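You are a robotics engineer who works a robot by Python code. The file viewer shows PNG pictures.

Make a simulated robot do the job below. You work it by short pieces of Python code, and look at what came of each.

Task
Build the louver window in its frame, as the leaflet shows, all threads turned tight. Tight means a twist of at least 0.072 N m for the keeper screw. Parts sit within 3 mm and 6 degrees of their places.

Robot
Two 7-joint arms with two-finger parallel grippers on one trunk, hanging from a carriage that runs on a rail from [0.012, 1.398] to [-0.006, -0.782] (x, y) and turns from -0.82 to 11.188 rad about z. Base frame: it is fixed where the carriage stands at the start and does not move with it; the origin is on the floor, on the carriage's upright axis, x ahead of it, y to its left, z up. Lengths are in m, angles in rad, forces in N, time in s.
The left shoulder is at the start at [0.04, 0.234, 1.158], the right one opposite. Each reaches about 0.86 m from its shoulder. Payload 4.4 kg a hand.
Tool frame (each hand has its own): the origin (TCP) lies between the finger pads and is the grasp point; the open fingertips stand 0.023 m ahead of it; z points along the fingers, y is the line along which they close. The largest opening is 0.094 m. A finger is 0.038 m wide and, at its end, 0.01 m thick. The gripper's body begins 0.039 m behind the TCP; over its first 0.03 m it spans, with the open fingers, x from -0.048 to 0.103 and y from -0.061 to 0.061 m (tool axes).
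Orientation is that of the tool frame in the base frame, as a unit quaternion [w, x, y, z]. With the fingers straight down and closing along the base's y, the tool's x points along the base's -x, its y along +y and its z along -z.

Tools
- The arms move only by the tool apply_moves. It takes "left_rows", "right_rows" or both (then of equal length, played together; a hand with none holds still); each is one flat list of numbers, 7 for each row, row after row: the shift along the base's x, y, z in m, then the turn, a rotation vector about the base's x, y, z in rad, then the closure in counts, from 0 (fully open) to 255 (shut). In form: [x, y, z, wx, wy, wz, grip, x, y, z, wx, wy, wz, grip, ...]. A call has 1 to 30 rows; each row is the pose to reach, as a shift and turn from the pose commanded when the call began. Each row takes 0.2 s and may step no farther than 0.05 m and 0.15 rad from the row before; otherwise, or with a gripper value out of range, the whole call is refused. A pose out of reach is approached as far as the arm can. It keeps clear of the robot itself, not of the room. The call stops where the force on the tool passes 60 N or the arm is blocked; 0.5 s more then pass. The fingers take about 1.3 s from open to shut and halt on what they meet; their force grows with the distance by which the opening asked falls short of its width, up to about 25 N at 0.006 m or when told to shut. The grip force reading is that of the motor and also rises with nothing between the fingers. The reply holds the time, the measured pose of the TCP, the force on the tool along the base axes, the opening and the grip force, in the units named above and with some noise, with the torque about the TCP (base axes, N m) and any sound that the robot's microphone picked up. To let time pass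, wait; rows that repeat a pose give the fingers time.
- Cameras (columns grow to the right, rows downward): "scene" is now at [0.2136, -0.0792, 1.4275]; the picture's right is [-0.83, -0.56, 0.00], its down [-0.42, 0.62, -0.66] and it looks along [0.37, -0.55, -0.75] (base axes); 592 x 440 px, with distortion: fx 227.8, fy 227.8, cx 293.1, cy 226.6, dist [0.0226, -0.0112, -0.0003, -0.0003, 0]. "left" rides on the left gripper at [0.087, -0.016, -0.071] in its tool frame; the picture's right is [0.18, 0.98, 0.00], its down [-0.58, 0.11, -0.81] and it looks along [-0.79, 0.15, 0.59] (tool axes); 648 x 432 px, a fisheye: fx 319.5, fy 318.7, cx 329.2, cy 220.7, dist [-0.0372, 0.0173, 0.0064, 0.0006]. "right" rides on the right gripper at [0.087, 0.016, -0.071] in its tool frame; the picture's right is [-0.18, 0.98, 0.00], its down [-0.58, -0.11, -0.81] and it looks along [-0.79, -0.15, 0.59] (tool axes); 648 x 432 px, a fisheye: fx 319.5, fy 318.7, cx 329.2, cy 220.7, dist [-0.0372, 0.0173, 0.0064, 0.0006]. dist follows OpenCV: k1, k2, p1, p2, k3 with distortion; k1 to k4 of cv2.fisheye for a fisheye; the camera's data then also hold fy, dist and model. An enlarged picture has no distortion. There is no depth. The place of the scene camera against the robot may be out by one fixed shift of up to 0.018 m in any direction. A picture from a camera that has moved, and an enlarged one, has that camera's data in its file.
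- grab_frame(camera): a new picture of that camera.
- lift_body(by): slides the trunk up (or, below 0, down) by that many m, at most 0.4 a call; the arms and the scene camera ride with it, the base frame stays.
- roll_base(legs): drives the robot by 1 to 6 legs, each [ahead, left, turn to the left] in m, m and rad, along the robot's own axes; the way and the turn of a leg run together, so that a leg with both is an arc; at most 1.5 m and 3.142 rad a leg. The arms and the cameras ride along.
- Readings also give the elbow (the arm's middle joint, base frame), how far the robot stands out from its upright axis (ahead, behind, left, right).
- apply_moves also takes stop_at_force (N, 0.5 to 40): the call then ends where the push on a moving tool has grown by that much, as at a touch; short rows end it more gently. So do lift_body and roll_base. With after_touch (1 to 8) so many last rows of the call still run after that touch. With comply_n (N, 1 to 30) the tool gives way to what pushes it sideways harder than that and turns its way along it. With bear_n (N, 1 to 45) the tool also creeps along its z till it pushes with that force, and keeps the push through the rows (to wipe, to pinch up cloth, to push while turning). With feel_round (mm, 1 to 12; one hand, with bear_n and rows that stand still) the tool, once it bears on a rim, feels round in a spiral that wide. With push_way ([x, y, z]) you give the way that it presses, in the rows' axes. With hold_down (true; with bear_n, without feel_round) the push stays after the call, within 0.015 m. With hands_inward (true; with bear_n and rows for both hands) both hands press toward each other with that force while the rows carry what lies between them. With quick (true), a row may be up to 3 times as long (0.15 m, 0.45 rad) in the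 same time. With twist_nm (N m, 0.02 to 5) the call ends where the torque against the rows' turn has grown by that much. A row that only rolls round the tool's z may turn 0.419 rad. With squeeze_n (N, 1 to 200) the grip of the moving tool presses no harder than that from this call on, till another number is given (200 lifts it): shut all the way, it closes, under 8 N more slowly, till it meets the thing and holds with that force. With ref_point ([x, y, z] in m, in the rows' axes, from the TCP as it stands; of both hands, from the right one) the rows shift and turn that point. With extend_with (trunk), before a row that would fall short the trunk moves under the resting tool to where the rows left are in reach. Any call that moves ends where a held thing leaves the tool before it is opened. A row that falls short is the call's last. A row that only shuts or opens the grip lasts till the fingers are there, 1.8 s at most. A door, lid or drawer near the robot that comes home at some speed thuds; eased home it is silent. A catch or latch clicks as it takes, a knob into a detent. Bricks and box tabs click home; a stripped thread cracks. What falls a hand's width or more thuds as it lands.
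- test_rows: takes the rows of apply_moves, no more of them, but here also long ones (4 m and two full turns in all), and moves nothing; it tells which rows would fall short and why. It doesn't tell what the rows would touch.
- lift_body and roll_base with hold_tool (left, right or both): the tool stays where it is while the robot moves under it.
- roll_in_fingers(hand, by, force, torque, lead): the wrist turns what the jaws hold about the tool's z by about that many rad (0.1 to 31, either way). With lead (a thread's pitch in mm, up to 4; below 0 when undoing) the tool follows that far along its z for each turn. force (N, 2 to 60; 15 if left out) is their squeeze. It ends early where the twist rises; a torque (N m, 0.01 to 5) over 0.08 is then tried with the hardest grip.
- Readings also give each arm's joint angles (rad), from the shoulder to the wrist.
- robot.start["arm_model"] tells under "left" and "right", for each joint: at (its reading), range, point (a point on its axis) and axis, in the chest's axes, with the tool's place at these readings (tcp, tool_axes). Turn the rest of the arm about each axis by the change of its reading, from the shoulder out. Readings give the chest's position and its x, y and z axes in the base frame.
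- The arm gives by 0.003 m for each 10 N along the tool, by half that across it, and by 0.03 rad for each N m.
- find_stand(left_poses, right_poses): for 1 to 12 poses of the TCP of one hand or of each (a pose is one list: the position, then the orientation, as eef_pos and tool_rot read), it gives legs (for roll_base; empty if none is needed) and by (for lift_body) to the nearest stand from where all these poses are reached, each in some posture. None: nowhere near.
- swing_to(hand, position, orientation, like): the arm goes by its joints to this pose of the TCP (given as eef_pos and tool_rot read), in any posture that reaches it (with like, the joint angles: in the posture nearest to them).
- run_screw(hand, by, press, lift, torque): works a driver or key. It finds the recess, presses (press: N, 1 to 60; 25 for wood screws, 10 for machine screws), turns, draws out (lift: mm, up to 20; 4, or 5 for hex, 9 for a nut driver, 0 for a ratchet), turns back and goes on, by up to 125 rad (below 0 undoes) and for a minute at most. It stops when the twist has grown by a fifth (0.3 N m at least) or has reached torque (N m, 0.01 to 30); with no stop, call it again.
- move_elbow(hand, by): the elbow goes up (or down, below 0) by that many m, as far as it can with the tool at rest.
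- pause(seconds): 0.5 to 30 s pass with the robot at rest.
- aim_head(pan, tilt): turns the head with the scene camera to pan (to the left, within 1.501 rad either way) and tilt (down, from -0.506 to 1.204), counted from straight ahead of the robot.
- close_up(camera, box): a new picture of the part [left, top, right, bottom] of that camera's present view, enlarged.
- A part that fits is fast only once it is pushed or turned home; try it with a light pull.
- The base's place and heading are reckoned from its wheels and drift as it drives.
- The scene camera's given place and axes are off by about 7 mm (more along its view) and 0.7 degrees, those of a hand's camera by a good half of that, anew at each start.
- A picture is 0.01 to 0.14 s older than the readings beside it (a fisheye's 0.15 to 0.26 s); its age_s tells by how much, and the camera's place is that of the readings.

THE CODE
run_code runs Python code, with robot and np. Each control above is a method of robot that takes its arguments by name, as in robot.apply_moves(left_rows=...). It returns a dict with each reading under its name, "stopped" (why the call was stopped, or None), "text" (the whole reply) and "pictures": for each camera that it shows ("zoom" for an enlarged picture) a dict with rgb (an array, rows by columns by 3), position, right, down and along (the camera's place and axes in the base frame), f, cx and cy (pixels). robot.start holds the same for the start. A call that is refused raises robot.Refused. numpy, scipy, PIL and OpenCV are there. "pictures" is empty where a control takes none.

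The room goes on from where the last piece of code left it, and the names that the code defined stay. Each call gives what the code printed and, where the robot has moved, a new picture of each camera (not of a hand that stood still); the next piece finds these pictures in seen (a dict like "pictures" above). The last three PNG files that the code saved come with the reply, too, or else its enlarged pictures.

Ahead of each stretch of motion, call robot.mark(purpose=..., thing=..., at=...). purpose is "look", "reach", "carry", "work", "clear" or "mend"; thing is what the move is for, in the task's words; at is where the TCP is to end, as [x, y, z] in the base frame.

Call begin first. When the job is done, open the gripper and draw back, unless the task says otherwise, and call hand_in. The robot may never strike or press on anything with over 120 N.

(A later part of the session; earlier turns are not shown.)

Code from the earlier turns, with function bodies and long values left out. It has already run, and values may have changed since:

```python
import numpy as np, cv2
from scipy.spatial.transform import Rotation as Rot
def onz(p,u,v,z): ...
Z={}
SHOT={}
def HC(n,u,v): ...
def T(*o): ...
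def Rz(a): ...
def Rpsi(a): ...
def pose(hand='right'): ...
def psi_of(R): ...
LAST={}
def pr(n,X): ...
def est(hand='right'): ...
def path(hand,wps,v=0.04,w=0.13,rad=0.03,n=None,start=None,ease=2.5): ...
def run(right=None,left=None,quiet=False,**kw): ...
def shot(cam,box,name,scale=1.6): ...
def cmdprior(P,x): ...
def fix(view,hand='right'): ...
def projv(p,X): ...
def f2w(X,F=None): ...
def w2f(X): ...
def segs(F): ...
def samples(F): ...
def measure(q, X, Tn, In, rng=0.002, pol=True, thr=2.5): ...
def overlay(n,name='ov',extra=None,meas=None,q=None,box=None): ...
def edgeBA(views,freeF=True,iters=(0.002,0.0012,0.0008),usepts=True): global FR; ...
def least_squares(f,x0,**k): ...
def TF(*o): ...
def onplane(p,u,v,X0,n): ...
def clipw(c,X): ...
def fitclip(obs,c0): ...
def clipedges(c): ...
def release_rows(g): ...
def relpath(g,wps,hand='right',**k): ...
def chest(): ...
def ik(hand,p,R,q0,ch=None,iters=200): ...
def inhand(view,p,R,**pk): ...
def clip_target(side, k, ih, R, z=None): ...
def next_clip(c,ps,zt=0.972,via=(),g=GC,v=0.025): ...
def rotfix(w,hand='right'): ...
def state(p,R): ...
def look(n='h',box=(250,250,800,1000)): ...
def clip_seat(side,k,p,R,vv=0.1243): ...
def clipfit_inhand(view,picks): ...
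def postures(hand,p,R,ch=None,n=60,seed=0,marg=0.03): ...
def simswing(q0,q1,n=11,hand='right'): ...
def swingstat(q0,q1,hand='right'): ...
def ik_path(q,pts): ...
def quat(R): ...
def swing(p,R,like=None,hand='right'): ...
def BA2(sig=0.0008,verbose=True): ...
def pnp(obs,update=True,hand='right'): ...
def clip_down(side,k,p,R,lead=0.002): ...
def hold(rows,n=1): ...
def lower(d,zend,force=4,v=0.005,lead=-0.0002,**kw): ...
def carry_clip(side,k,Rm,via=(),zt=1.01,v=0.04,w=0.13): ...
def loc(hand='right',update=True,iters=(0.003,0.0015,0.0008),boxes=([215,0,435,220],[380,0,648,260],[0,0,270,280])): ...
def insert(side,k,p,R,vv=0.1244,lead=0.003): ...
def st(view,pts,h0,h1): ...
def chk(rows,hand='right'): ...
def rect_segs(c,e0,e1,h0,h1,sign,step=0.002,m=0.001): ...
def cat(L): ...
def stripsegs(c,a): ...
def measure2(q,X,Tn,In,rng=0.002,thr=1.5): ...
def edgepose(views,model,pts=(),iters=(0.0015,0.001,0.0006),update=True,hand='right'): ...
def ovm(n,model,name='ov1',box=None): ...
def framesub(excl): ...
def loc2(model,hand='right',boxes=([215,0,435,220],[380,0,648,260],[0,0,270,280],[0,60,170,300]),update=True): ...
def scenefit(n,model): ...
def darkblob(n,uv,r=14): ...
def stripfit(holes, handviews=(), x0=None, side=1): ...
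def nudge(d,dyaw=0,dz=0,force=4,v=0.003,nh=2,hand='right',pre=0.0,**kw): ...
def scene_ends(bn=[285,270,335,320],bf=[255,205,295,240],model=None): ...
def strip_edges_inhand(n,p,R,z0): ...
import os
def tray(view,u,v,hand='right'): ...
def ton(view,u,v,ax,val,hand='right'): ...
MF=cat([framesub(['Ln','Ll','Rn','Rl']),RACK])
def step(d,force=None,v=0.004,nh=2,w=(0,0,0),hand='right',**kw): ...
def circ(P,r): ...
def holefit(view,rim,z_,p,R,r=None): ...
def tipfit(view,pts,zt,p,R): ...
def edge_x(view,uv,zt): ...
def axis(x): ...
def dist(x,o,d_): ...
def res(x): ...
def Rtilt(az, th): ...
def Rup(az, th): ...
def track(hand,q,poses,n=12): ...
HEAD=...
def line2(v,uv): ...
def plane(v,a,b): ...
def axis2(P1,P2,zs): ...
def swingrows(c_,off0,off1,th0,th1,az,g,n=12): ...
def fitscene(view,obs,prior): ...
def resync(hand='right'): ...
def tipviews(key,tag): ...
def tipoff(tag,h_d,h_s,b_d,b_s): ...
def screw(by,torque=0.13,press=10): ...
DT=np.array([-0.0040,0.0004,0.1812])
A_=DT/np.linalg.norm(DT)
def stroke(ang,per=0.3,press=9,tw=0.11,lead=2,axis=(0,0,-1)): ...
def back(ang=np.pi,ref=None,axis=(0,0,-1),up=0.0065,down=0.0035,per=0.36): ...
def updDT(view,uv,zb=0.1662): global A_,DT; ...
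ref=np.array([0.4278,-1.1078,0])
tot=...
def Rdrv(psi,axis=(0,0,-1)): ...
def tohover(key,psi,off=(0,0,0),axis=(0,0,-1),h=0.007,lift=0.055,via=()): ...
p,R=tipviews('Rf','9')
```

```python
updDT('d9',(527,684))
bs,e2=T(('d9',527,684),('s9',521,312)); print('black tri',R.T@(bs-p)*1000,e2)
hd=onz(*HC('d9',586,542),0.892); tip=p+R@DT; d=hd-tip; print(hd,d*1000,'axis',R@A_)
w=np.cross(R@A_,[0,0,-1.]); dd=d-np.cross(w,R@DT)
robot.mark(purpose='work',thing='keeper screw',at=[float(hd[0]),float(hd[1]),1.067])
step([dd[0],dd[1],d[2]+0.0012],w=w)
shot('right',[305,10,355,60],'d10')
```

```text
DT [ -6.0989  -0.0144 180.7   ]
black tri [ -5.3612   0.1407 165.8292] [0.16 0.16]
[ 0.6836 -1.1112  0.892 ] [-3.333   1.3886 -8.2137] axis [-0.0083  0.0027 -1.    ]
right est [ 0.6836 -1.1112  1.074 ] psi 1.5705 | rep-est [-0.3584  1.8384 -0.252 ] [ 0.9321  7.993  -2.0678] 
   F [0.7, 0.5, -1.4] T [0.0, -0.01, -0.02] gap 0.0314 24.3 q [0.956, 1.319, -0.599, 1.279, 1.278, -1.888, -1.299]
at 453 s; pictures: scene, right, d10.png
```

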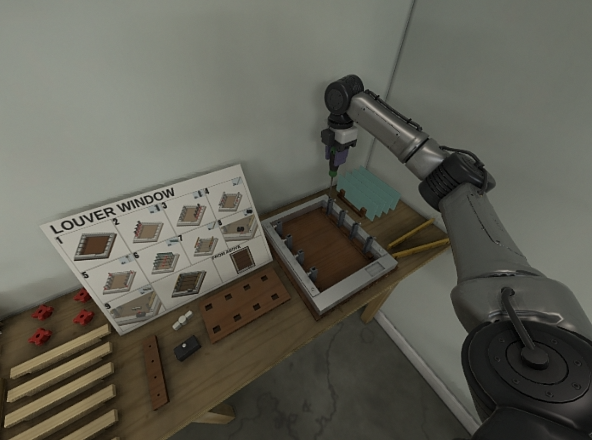

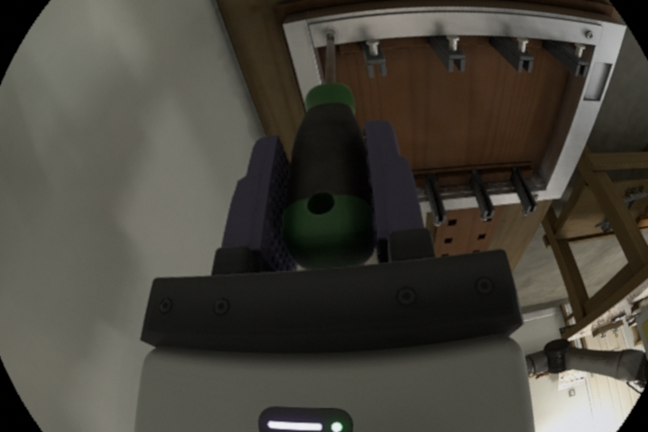

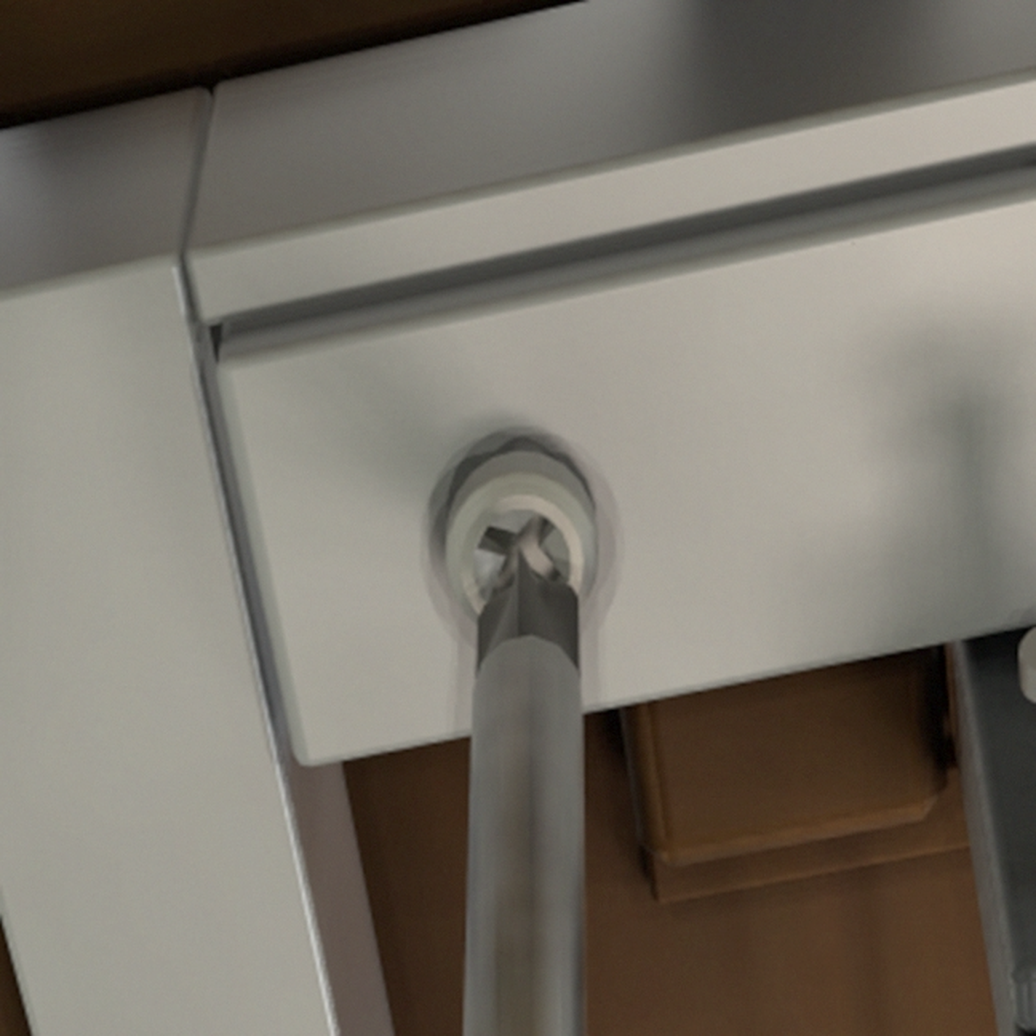

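```python
def autoDT():
    z=shot('right',[305,10,355,60],'dd',scale=1.0); g=z['rgb'].astype(float).mean(2); pr_=cv2.GaussianBlur(g[:,324:338].mean(1)[:,None],(1,0),1.5,sigmaY=1.5)[:,0] if False else np.convolve(g[:,324:338].mean(1),np.ones(3)/3,'same')
    gr=np.log(pr_[4:]+5)-np.log(pr_[:-4]+5); lo=LASTROW[0]-18; i=lo+int(np.argmax(gr[lo:lo+42]))+2; LASTROW[0]=i
    global DT,A_
    b=ton('dd',330,i+31,2,0.1662); b[1]=0; DT=b*(0.1807/0.1662); A_=DT/np.linalg.norm(DT); return i,round(DT[0]*1000,1)
LASTROW=[397]; print(autoDT())
run(np.array([[0,-0.0006,-0.001,0,0,0,255]]))
r,a=stroke(np.pi,lead=3); tot=a; ref=pose('right')[0].copy(); print(autoDT())
def fixref(r,ref,g=0.0005):
    Tq=r['right_ft_torque']; return ref+np.clip(g*np.array([-Tq[1],Tq[0],0])/0.181,-0.0008,0.0008)
for k in range(2):
    if r['stopped']: break
    ref=fixref(r,ref); back(ref=ref,up=0.008,down=0.004); r,a=stroke(np.pi,lead=3); tot+=a; print(autoDT())
print(tot); shot('left',[215,0,255,30],'l8',scale=1.2)
```

```text
(397, np.float64(-6.2))
right est [ 0.6836 -1.1118  1.073 ] psi 1.5705 | rep-est [1.0016 1.1548 0.0443] [-0.202   8.4955 -2.041 ] 
   F [1.0, 0.3, 0.1] T [-0.01, 0.0, -0.01] gap 0.0314 25.4 q [0.958, 1.319, -0.6, 1.274, 1.276, -1.887, -1.302]
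stroke 3.13 dt 3.3 p [ 0.6838 -1.1119  1.0693] axis [-0.0008  0.0017] F [-0.7, -0.3, 7.7] T [-0.05, 0.1, -0.02] gap 0.0314 j7 1.782 None []
(398, np.float64(-6.3))
  back p [ 0.6838 -1.1089  1.0697] psi 1.57 F [-1.3, 0.9, 0.8] None
stroke 3.15 dt 3.3 p [ 0.6857 -1.1113  1.0691] axis [-0.0096  0.0025] F [-1.5, 0.4, 7.7] T [0.03, 0.21, 0.0] gap 0.0314 j7 1.798 None []
(401, np.float64(-6.5))
  back p [ 0.685  -1.1102  1.0695] psi 1.57 F [1.3, 0.5, -0.6] None
stroke 3.14 dt 3.3 p [ 0.6845 -1.1124  1.0677] axis [-0.002   0.0034] F [-1.3, -0.6, 8.8] T [0.06, 0.23, 0.03] gap 0.0314 j7 1.812 None []
(402, np.float64(-6.6))
9.422332770222116
at 469 s; pictures: scene, right, left, dd.png, l8.png
```

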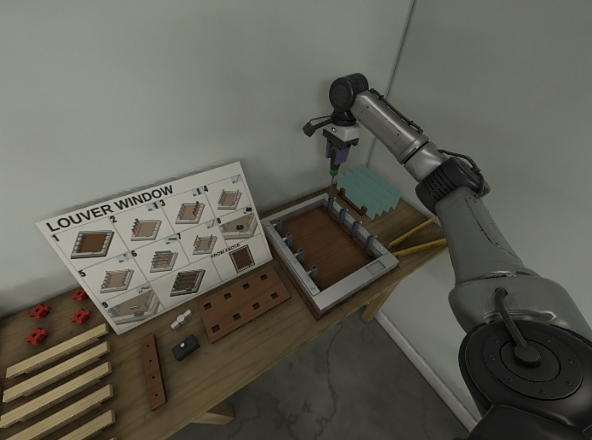

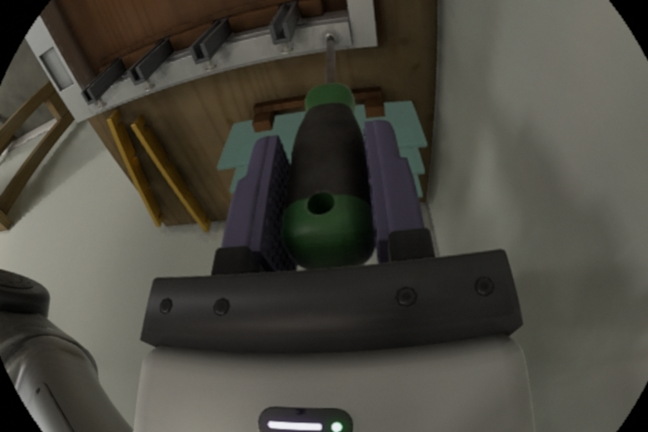

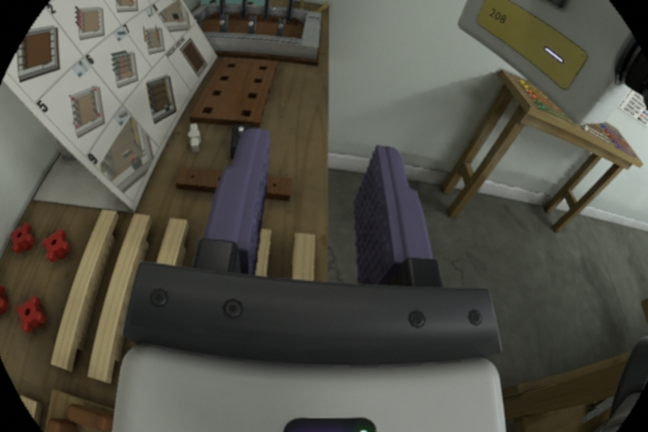

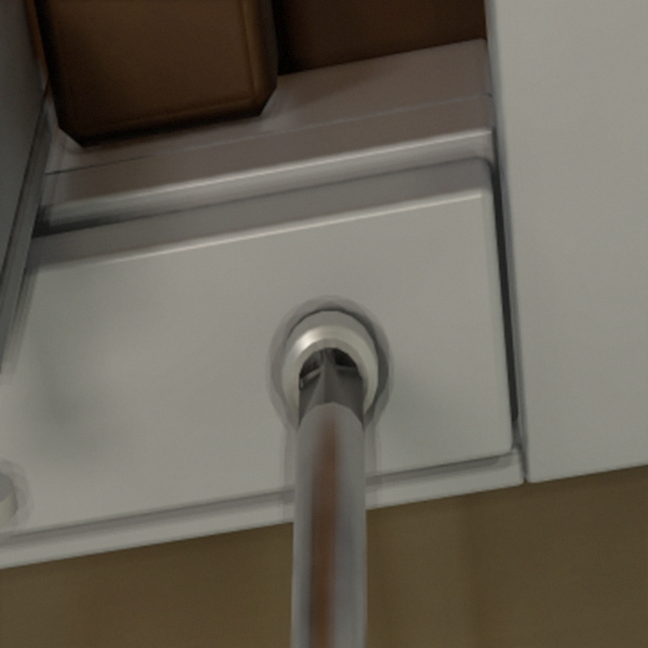

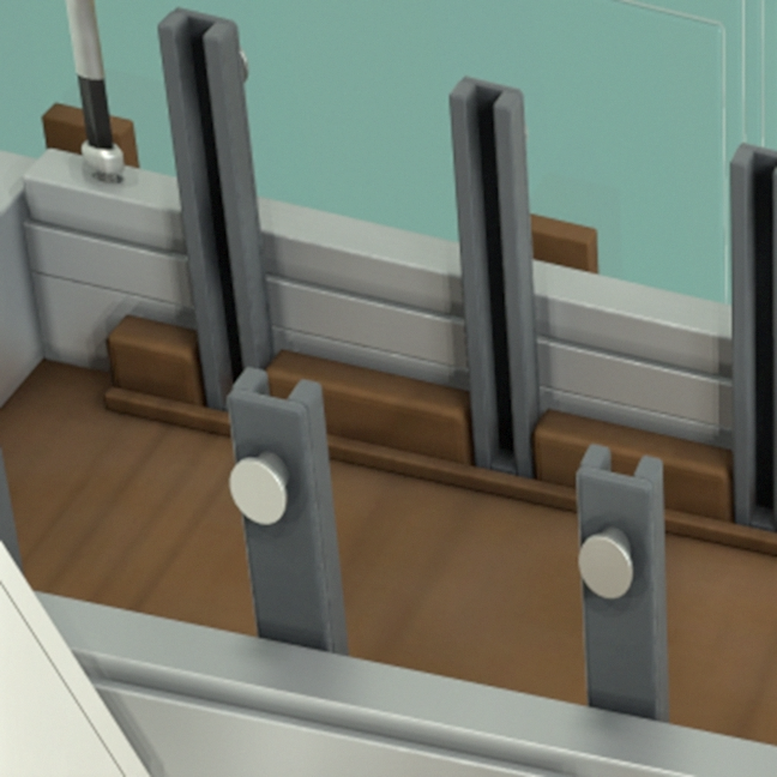

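```python
resync(); p,R=loc2(MF)
for nm,bx in (('lb_a',[90,95,240,245]),('g_d',[200,80,440,220])):
    shot('right',bx,nm); SHOT[Z[nm]['shot']]=SHOT[Z[LAST['names'][0]]['shot']].copy(); os.remove(nm+'.png')
def drive(r,ref,tot,axis=(0,0,-1),fast=23.5,maxn=7):
    for k in range(maxn):
        if r['stopped']: break
        ref=fixref(r,ref); back(ref=ref,up=0.008,down=0.004,axis=axis)
        r,a=stroke(np.pi,lead=3,per=0.3 if tot+np.pi<fast else 0.12,axis=axis); tot+=a; print(autoDT(),'tot %.1f'%tot)
    return r,ref,tot
r,ref,tot=drive(r,ref,tot)
shot('left',[215,0,255,30],'l8',scale=1.2)
```

```text
L76 n [48, 88, 245, 242] med 0.18320472607159813 true [ 0.6841 -1.1117  1.0693] psi -1.5473 [-0.0009  0.039 ] -est [-0.4025  0.7277  1.6057] -rep [-0.4  0.7  1.6]
  back p [ 0.6832 -1.1103  1.0729] psi 1.57 F [-1.0, -0.2, 6.7] None
stroke 3.14 dt 3.3 p [ 0.6839 -1.1118  1.0713] axis [0.0129 0.0071] F [1.1, 0.4, 5.6] T [0.21, -0.15, 0.02] gap 0.0314 j7 1.796 None []
(403, np.float64(-6.7)) tot 12.6
  back p [ 0.6823 -1.1103  1.0706] psi 1.57 F [0.4, -0.3, -0.9] None
stroke 3.14 dt 3.3 p [ 0.6845 -1.111   1.0688] axis [0.0071 0.0003] F [-0.1, 2.1, 7.3] T [0.33, -0.11, -0.01] gap 0.0314 j7 1.805 None []
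(404, np.float64(-6.8)) tot 15.7
  back p [ 0.6807 -1.1114  1.0681] psi 1.57 F [1.0, 0.6, 0.4] None
stroke 3.14 dt 3.3 p [ 0.6831 -1.1121  1.0683] axis [0.0054 0.003 ] F [2.2, 0.7, 7.1] T [0.28, -0.3, 0.04] gap 0.0314 j7 1.794 None []
(404, np.float64(-6.8)) tot 18.8
  back p [ 0.6822 -1.1114  1.0688] psi 1.57 F [-0.5, 0.2, 1.3] None
stroke 3.14 dt 3.5 p [ 0.6845 -1.1112  1.0664] axis [ 0.0011 -0.0039] F [1.5, 0.1, 7.7] T [0.06, -0.19, 0.05] gap 0.0314 j7 1.805 None []
(403, np.float64(-6.7)) tot 22.0
  back p [ 0.6824 -1.1107  1.0664] psi 1.57 F [-0.6, 0.2, 1.0] None
stroke 3.14 dt 6.4 p [ 0.6835 -1.1117  1.067 ] axis [0.0007 0.0048] F [0.0, -0.5, 7.9] T [0.1, -0.19, -0.03] gap 0.0314 j7 1.799 None []
(404, np.float64(-6.8)) tot 25.1
  back p [ 0.683  -1.1097  1.0713] psi 1.58 F [-0.8, -0.7, 6.2] None
stroke 3.14 dt 6.9 p [ 0.6851 -1.1089  1.068 ] axis [-0.0024 -0.0054] F [0.4, 0.4, 6.9] T [0.11, -0.23, 0.05] gap 0.0314 j7 1.803 None []
(414, np.float64(-7.7)) tot 28.3
  back p [ 0.6816 -1.1087  1.0675] psi 1.57 F [0.7, -1.6, 1.5] None
stroke 0.26 dt 2.0 p [ 0.6826 -1.1081  1.0671] axis [ 0.0111 -0.0018] F [0.7, -0.4, -0.3] T [-0.04, -0.08, -0.01] gap 0.0314 j7 -1.025 stopped in row 6 (right hand): the torque grew by the amount asked; the commanded pose is now the measured one []
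(405, np.float64(-6.9)) tot 28.5
at 517 s; pictures: scene, right, left, dd.png, l8.png
```

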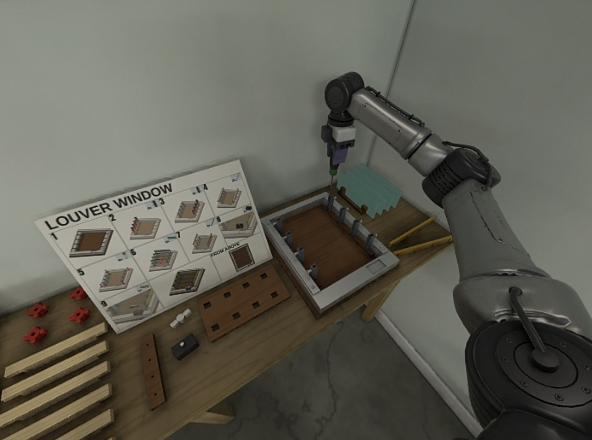

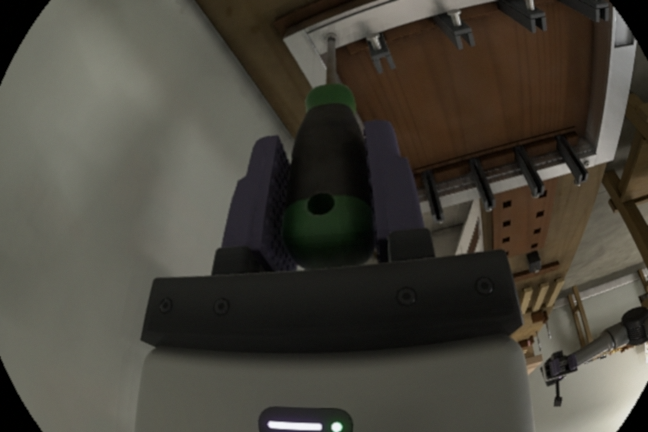

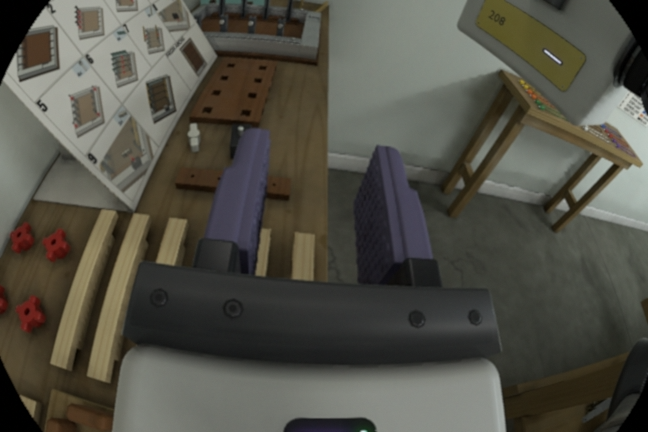

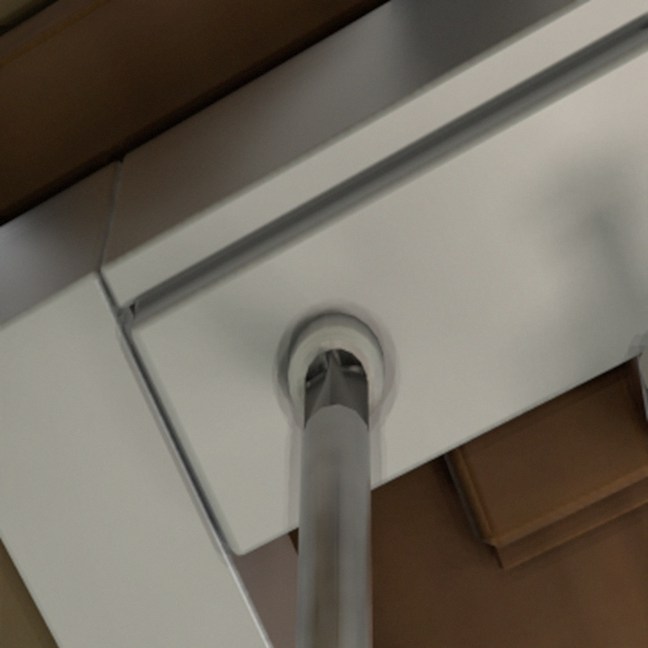

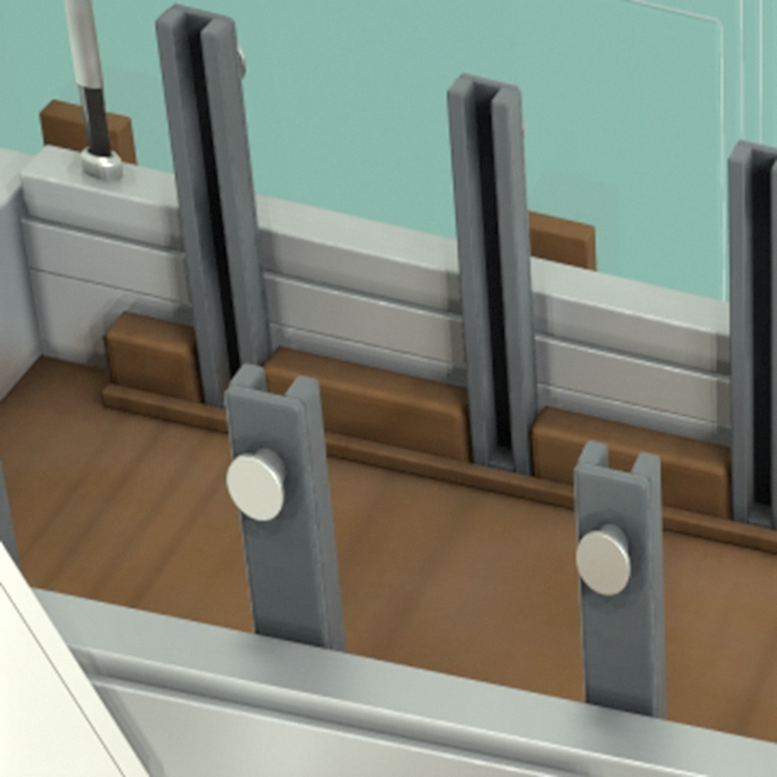

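```python
def snug(ang=0.9,tw=0.17,press=12,axis=(0,0,-1)):
    return stroke(ang,per=0.05,press=press,tw=tw,lead=3,axis=axis)
g0=shot('right',[305,10,355,60],'e0',scale=1.0)
r,a=snug(); print(r['text'].split('\n')[-2:])
shot('right',[305,10,355,60],'e1',scale=1.0)
```

```text
stroke 0.56 dt 5.2 p [ 0.6831 -1.1101  1.0667] axis [ 0.0049 -0.0063] F [0.9, -0.3, 1.8] T [-0.05, -0.08, 0.02] gap 0.0314 j7 -0.483 stopped in row 16 (right hand): the torque grew by the amount asked; the commanded pose is now the measured one []
['head pan, tilt: [-0.976, 0.846]', 'stopped in row 16 (right hand): the torque grew by the amount asked; the commanded pose is now the measured one']
at 522 s; pictures: scene, right, left, e0.png, e1.png
```

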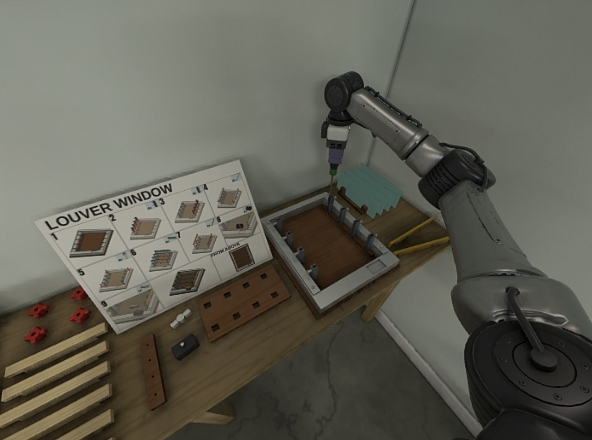

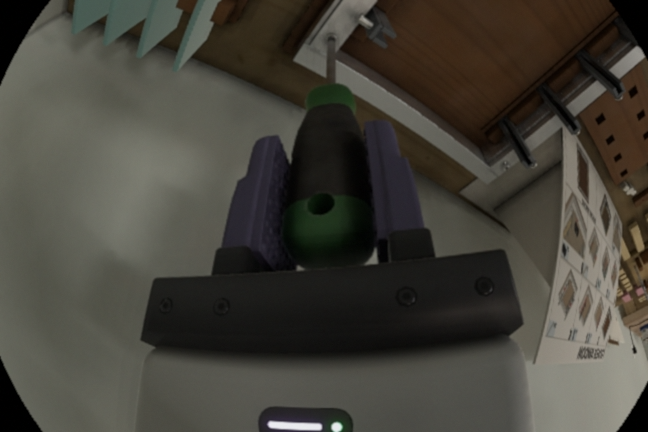

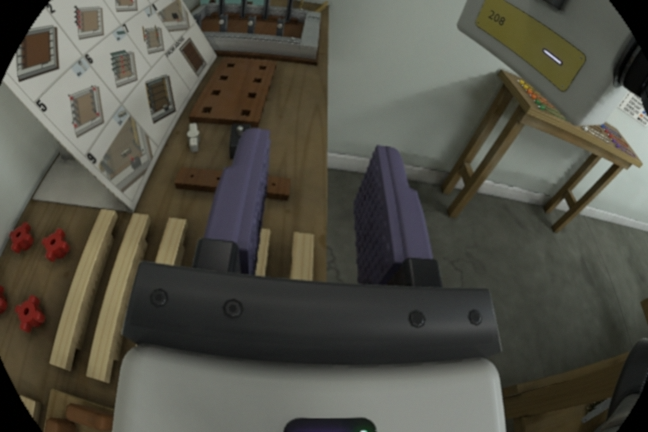

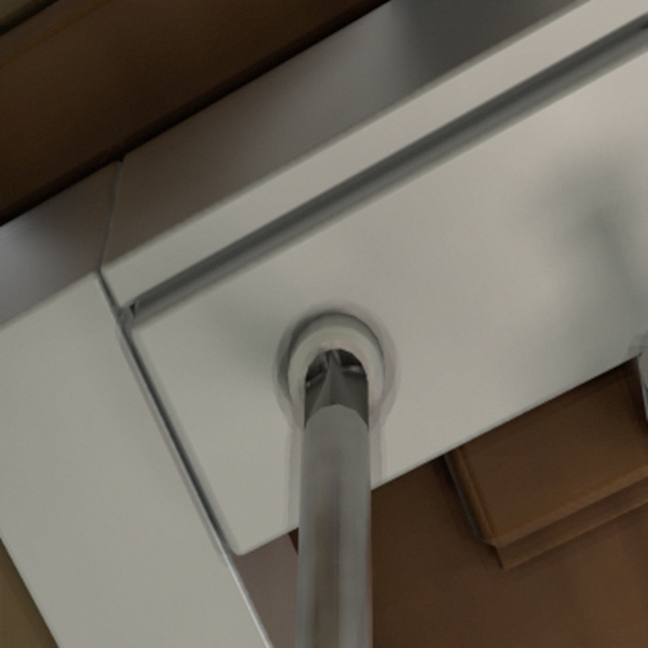

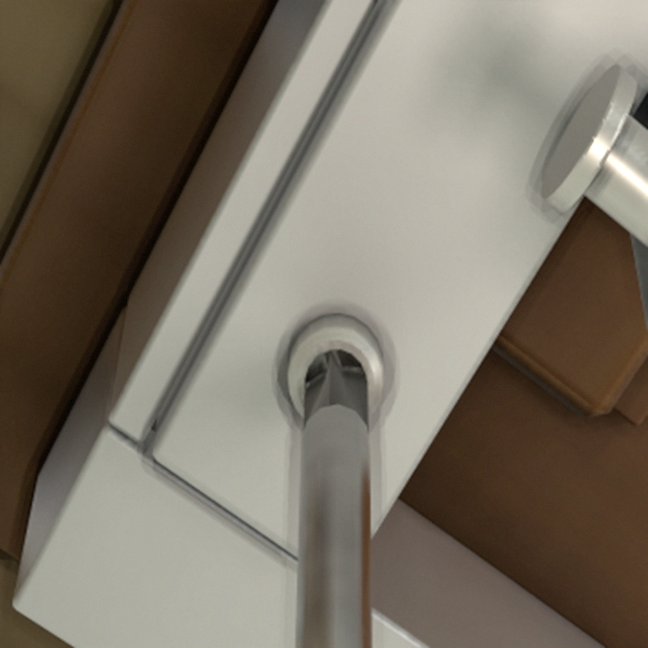

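```python
print('rail corners',ton('r1',115,850,2,-0.039)*1000,ton('r1',945,780,2,-0.039)*1000)
autoDT(); resync(); p,R=loc2(MF)
AXL=np.array([0.014,0.012,-1.0])
tohover('Lf',np.pi/2,off=(0.001,0,0.002),axis=AXL)
p,R=tipviews('Lf','11')
```

```text
rail corners [ 25.6629 -46.6184 -39.    ] [ 25.2868  46.3508 -39.    ]
L77 n [78, 376, 71, 105] med 0.37484785982139995 true [ 0.6828 -1.111   1.0664] psi 0.7475 [-0.0192 -0.0273] -est [-0.3833 -0.9471 -0.2993] -rep [-0.4 -0.9 -0.3]
11 every row is in reach
right est [ 0.6854 -0.8682  1.0818] psi 1.5701 | rep-est [ 1.1702  3.7687 -0.8884] [-1.9543  6.633  -2.2422] 
   F [-0.4, 0.4, -0.5] T [0.0, 0.0, -0.02] gap 0.0314 25.1 q [1.309, 1.019, -0.983, 1.48, 1.363, -1.93, -0.756]
L78 n [52, 350, 92, 92] med 0.20826475737931427 true [ 0.687  -0.8677  1.0814] psi 1.5680 [ 0.0078 -0.0253] -est [ 1.5744  0.5454 -0.4239] -rep [ 0.4 -3.2  0.5]
scene n 678 med px 0.10658212984084954 [-1.5637 -1.9475  0.589  -3.4501  2.7111 -0.7396]
head px [554.0481 520.9542] [502.6726 456.0209] black px [531.3278 708.1324] [475.0768 325.0236] tip-head [1.48   0.6739 8.5657]
at 525 s; pictures: scene, right, left, dd.png, d11.png, s11.png
```

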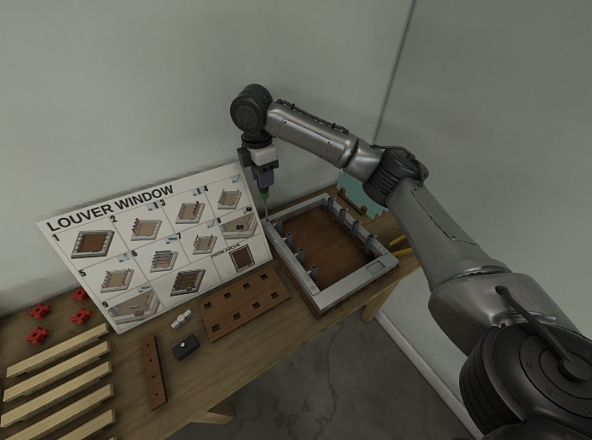

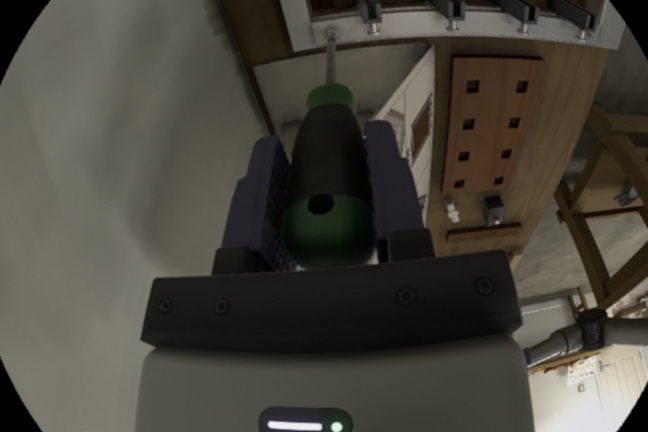

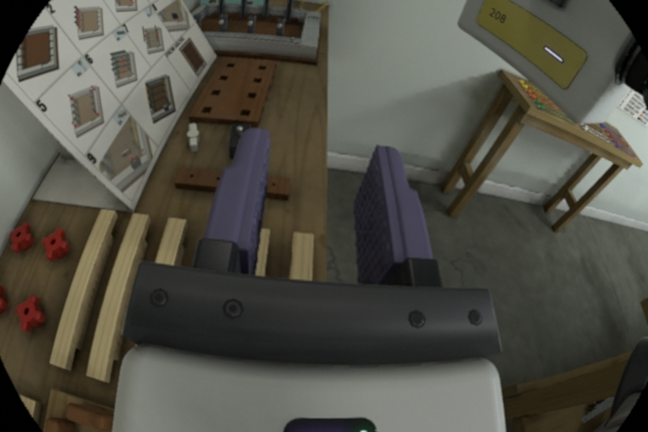

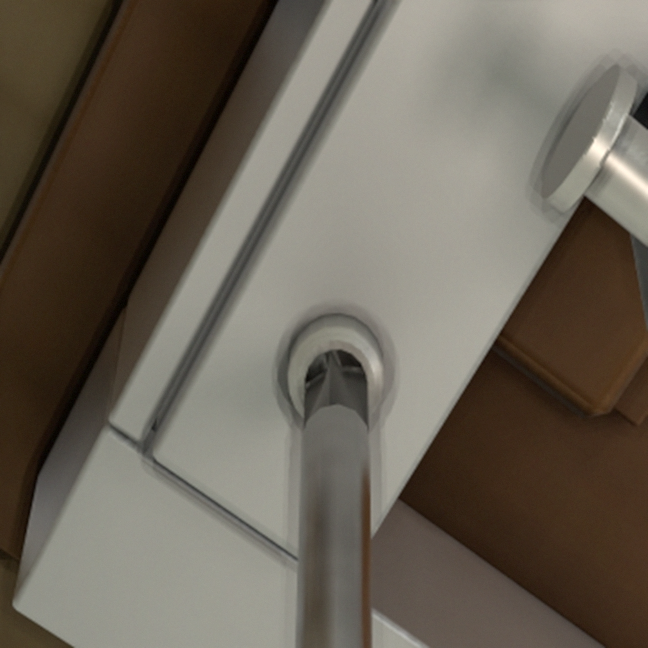

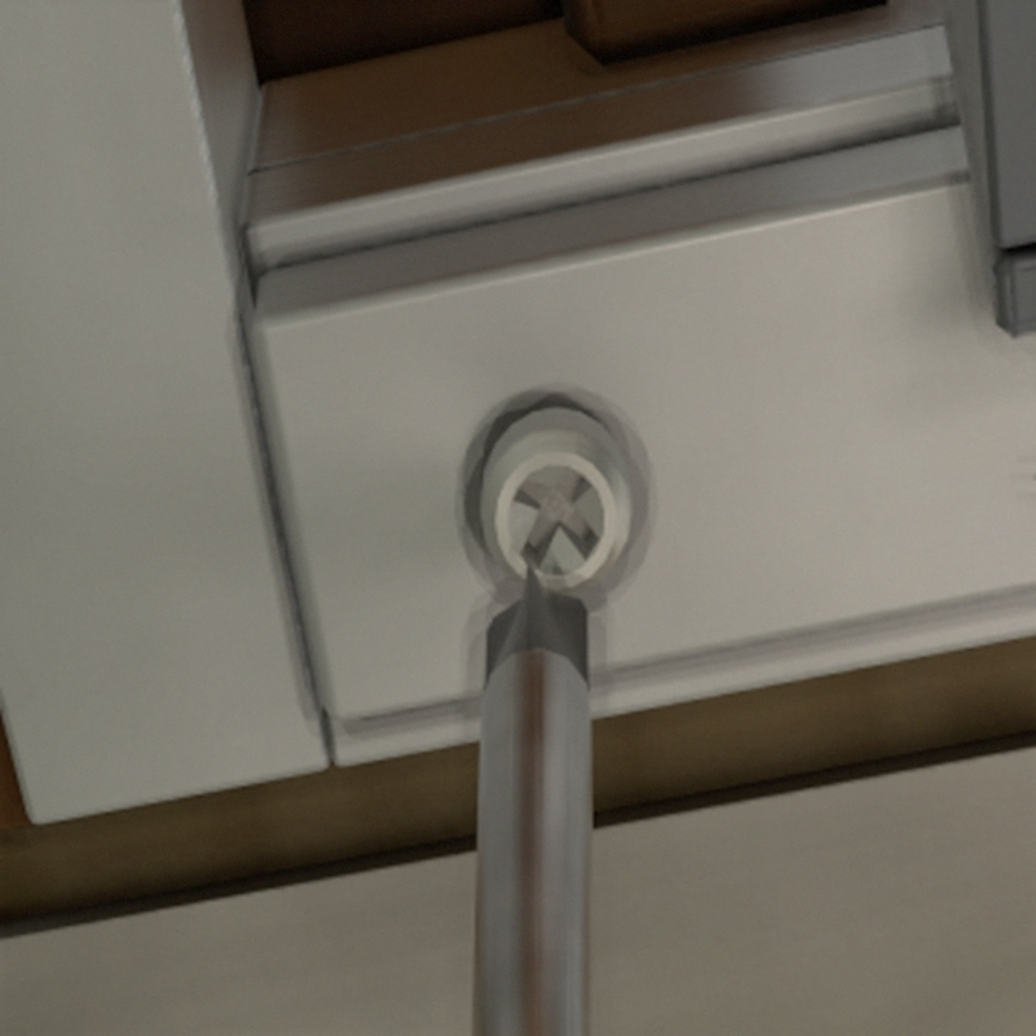

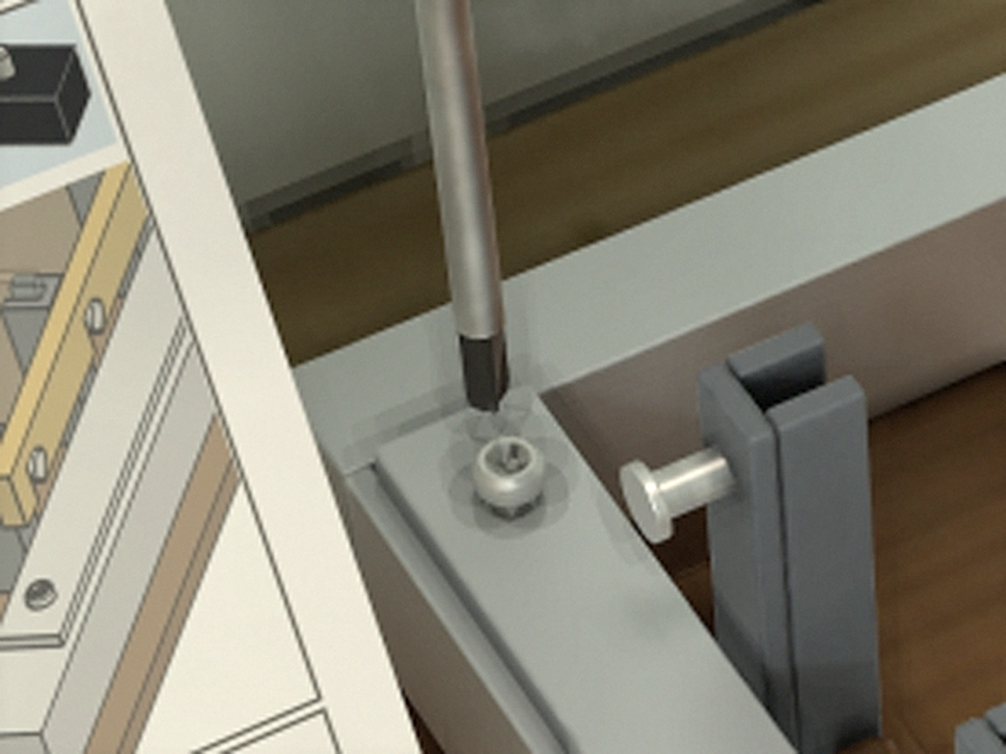

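```python
updDT('d11',(538,697))
d_=tipoff('11',(556,522),(507,461),(538,697),(481,323))
AXL=np.array([0.007,0.006,-1.0])
w=np.cross(R@A_,AXL/np.linalg.norm(AXL)); dd=-d_-np.cross(w,R@DT); print(w,dd)
robot.mark(purpose='work',thing='keeper screw',at=[0.6855,-0.867,1.067])
step([dd[0],dd[1],dd[2]+0.0005],w=w)
shot('right',[305,10,355,60],'d12')
```

```text
DT [ -6.9395   0.5153 180.7   ]
head [ 0.6866 -0.8661  0.8915] [0.35 0.35] black [ 0.6878 -0.8656  0.9155] [0.03 0.03] tool [ -6.2385   0.4821 165.7795] tip-head [1.2922 0.0809 9.4958]
[-0.0071 -0.0019 -0.0001] [-0.0016  0.0012 -0.0095]
right est [ 0.6853 -0.8665  1.0724] psi 1.5700 | rep-est [-0.9258  1.1729 -0.1533] [ 2.7792  6.8808 -1.2776] 
   F [-0.1, 1.0, -0.9] T [-0.03, -0.02, 0.0] gap 0.0314 25.1 q [1.356, 1.042, -1.075, 1.489, 1.405, -1.883, -0.742]
at 526 s; pictures: scene, right, d12.png
```

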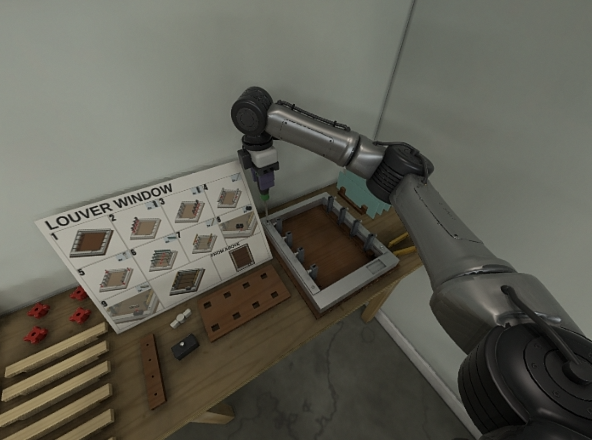

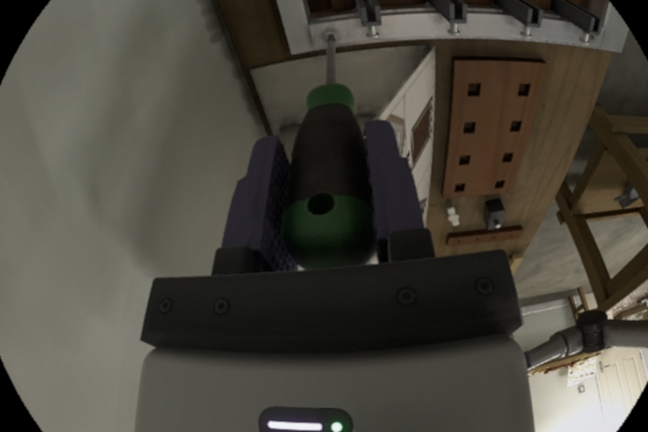

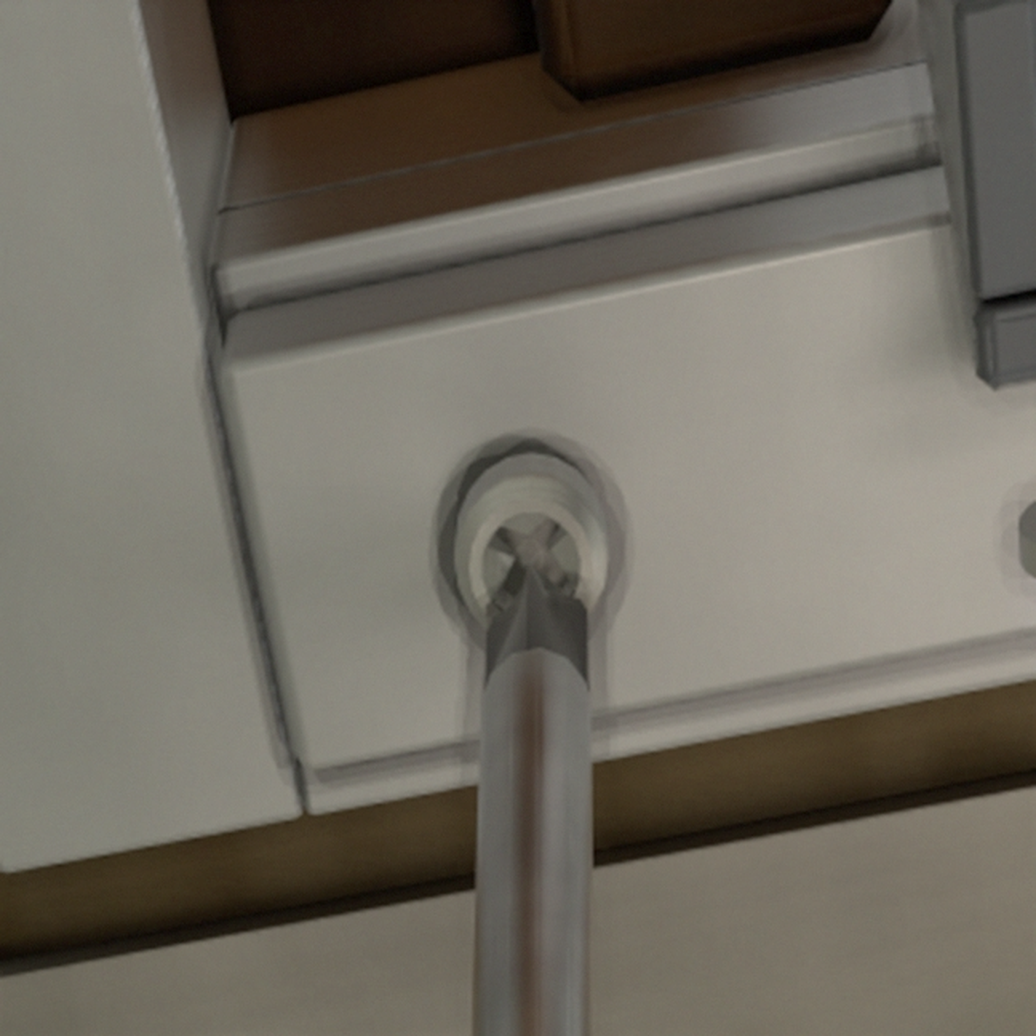

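```python
run(np.array([[0,-0.0012,-0.0005,0,0,0,255]]))
r,a=stroke(np.pi,lead=3,axis=AXL); tot=a; ref=pose('right')[0].copy(); print(autoDT())
def drive(r,ref,tot,axis=(0,0,-1),fast=23.5,maxn=7):
    for k in range(maxn):
        if r['stopped']: break
        ref=fixref(r,ref); back(ref=ref,up=0.008,down=0.004,axis=axis); f=tot+np.pi<fast
        r,a=stroke(np.pi,lead=3,per=0.3 if f else 0.12,axis=axis,tw=0.11 if f else 0.165,press=9 if f else 11); tot+=a; print(autoDT(),'tot %.1f'%tot)
    return r,ref,tot
r,ref,tot=drive(r,ref,tot,AXL,maxn=2)
z=shot('scene',[257,209,281,227],'s13',scale=1.5)
```

```text
right est [ 0.6853 -0.8677  1.0719] psi 1.5700 | rep-est [0.4699 0.3315 0.3906] [ 3.3642  7.2431 -0.3579] 
   F [0.7, 0.3, -0.4] T [-0.02, 0.01, -0.04] gap 0.0314 25.2 q [1.356, 1.044, -1.075, 1.487, 1.405, -1.883, -0.747]
stroke 3.14 dt 3.4 p [ 0.6862 -0.869   1.0699] axis [0.0017 0.0108] F [-1.7, 0.1, 8.9] T [0.04, 0.2, -0.01] gap 0.0314 j7 2.365 None []
(404, np.float64(-6.8))
  back p [ 0.6857 -0.8655  1.073 ] psi 1.57 F [-1.2, -1.2, 5.8] None
stroke 3.14 dt 3.3 p [ 0.6848 -0.8669  1.0738] axis [0.0052 0.0055] F [-0.7, 1.2, 7.7] T [0.08, 0.21, 0.0] gap 0.0314 j7 2.379 None []
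(412, np.float64(-7.5)) tot 6.3
  back p [ 0.6852 -0.8675  1.0734] psi 1.57 F [0.1, -0.3, 0.6] None
stroke 3.14 dt 3.3 p [ 0.6851 -0.8689  1.0728] axis [0.0089 0.0115] F [-1.1, 0.7, 7.6] T [0.19, 0.31, 0.02] gap 0.0314 j7 2.377 None []
(409, np.float64(-7.2)) tot 9.4
at 542 s; pictures: scene, right, left, dd.png, s13.png
```

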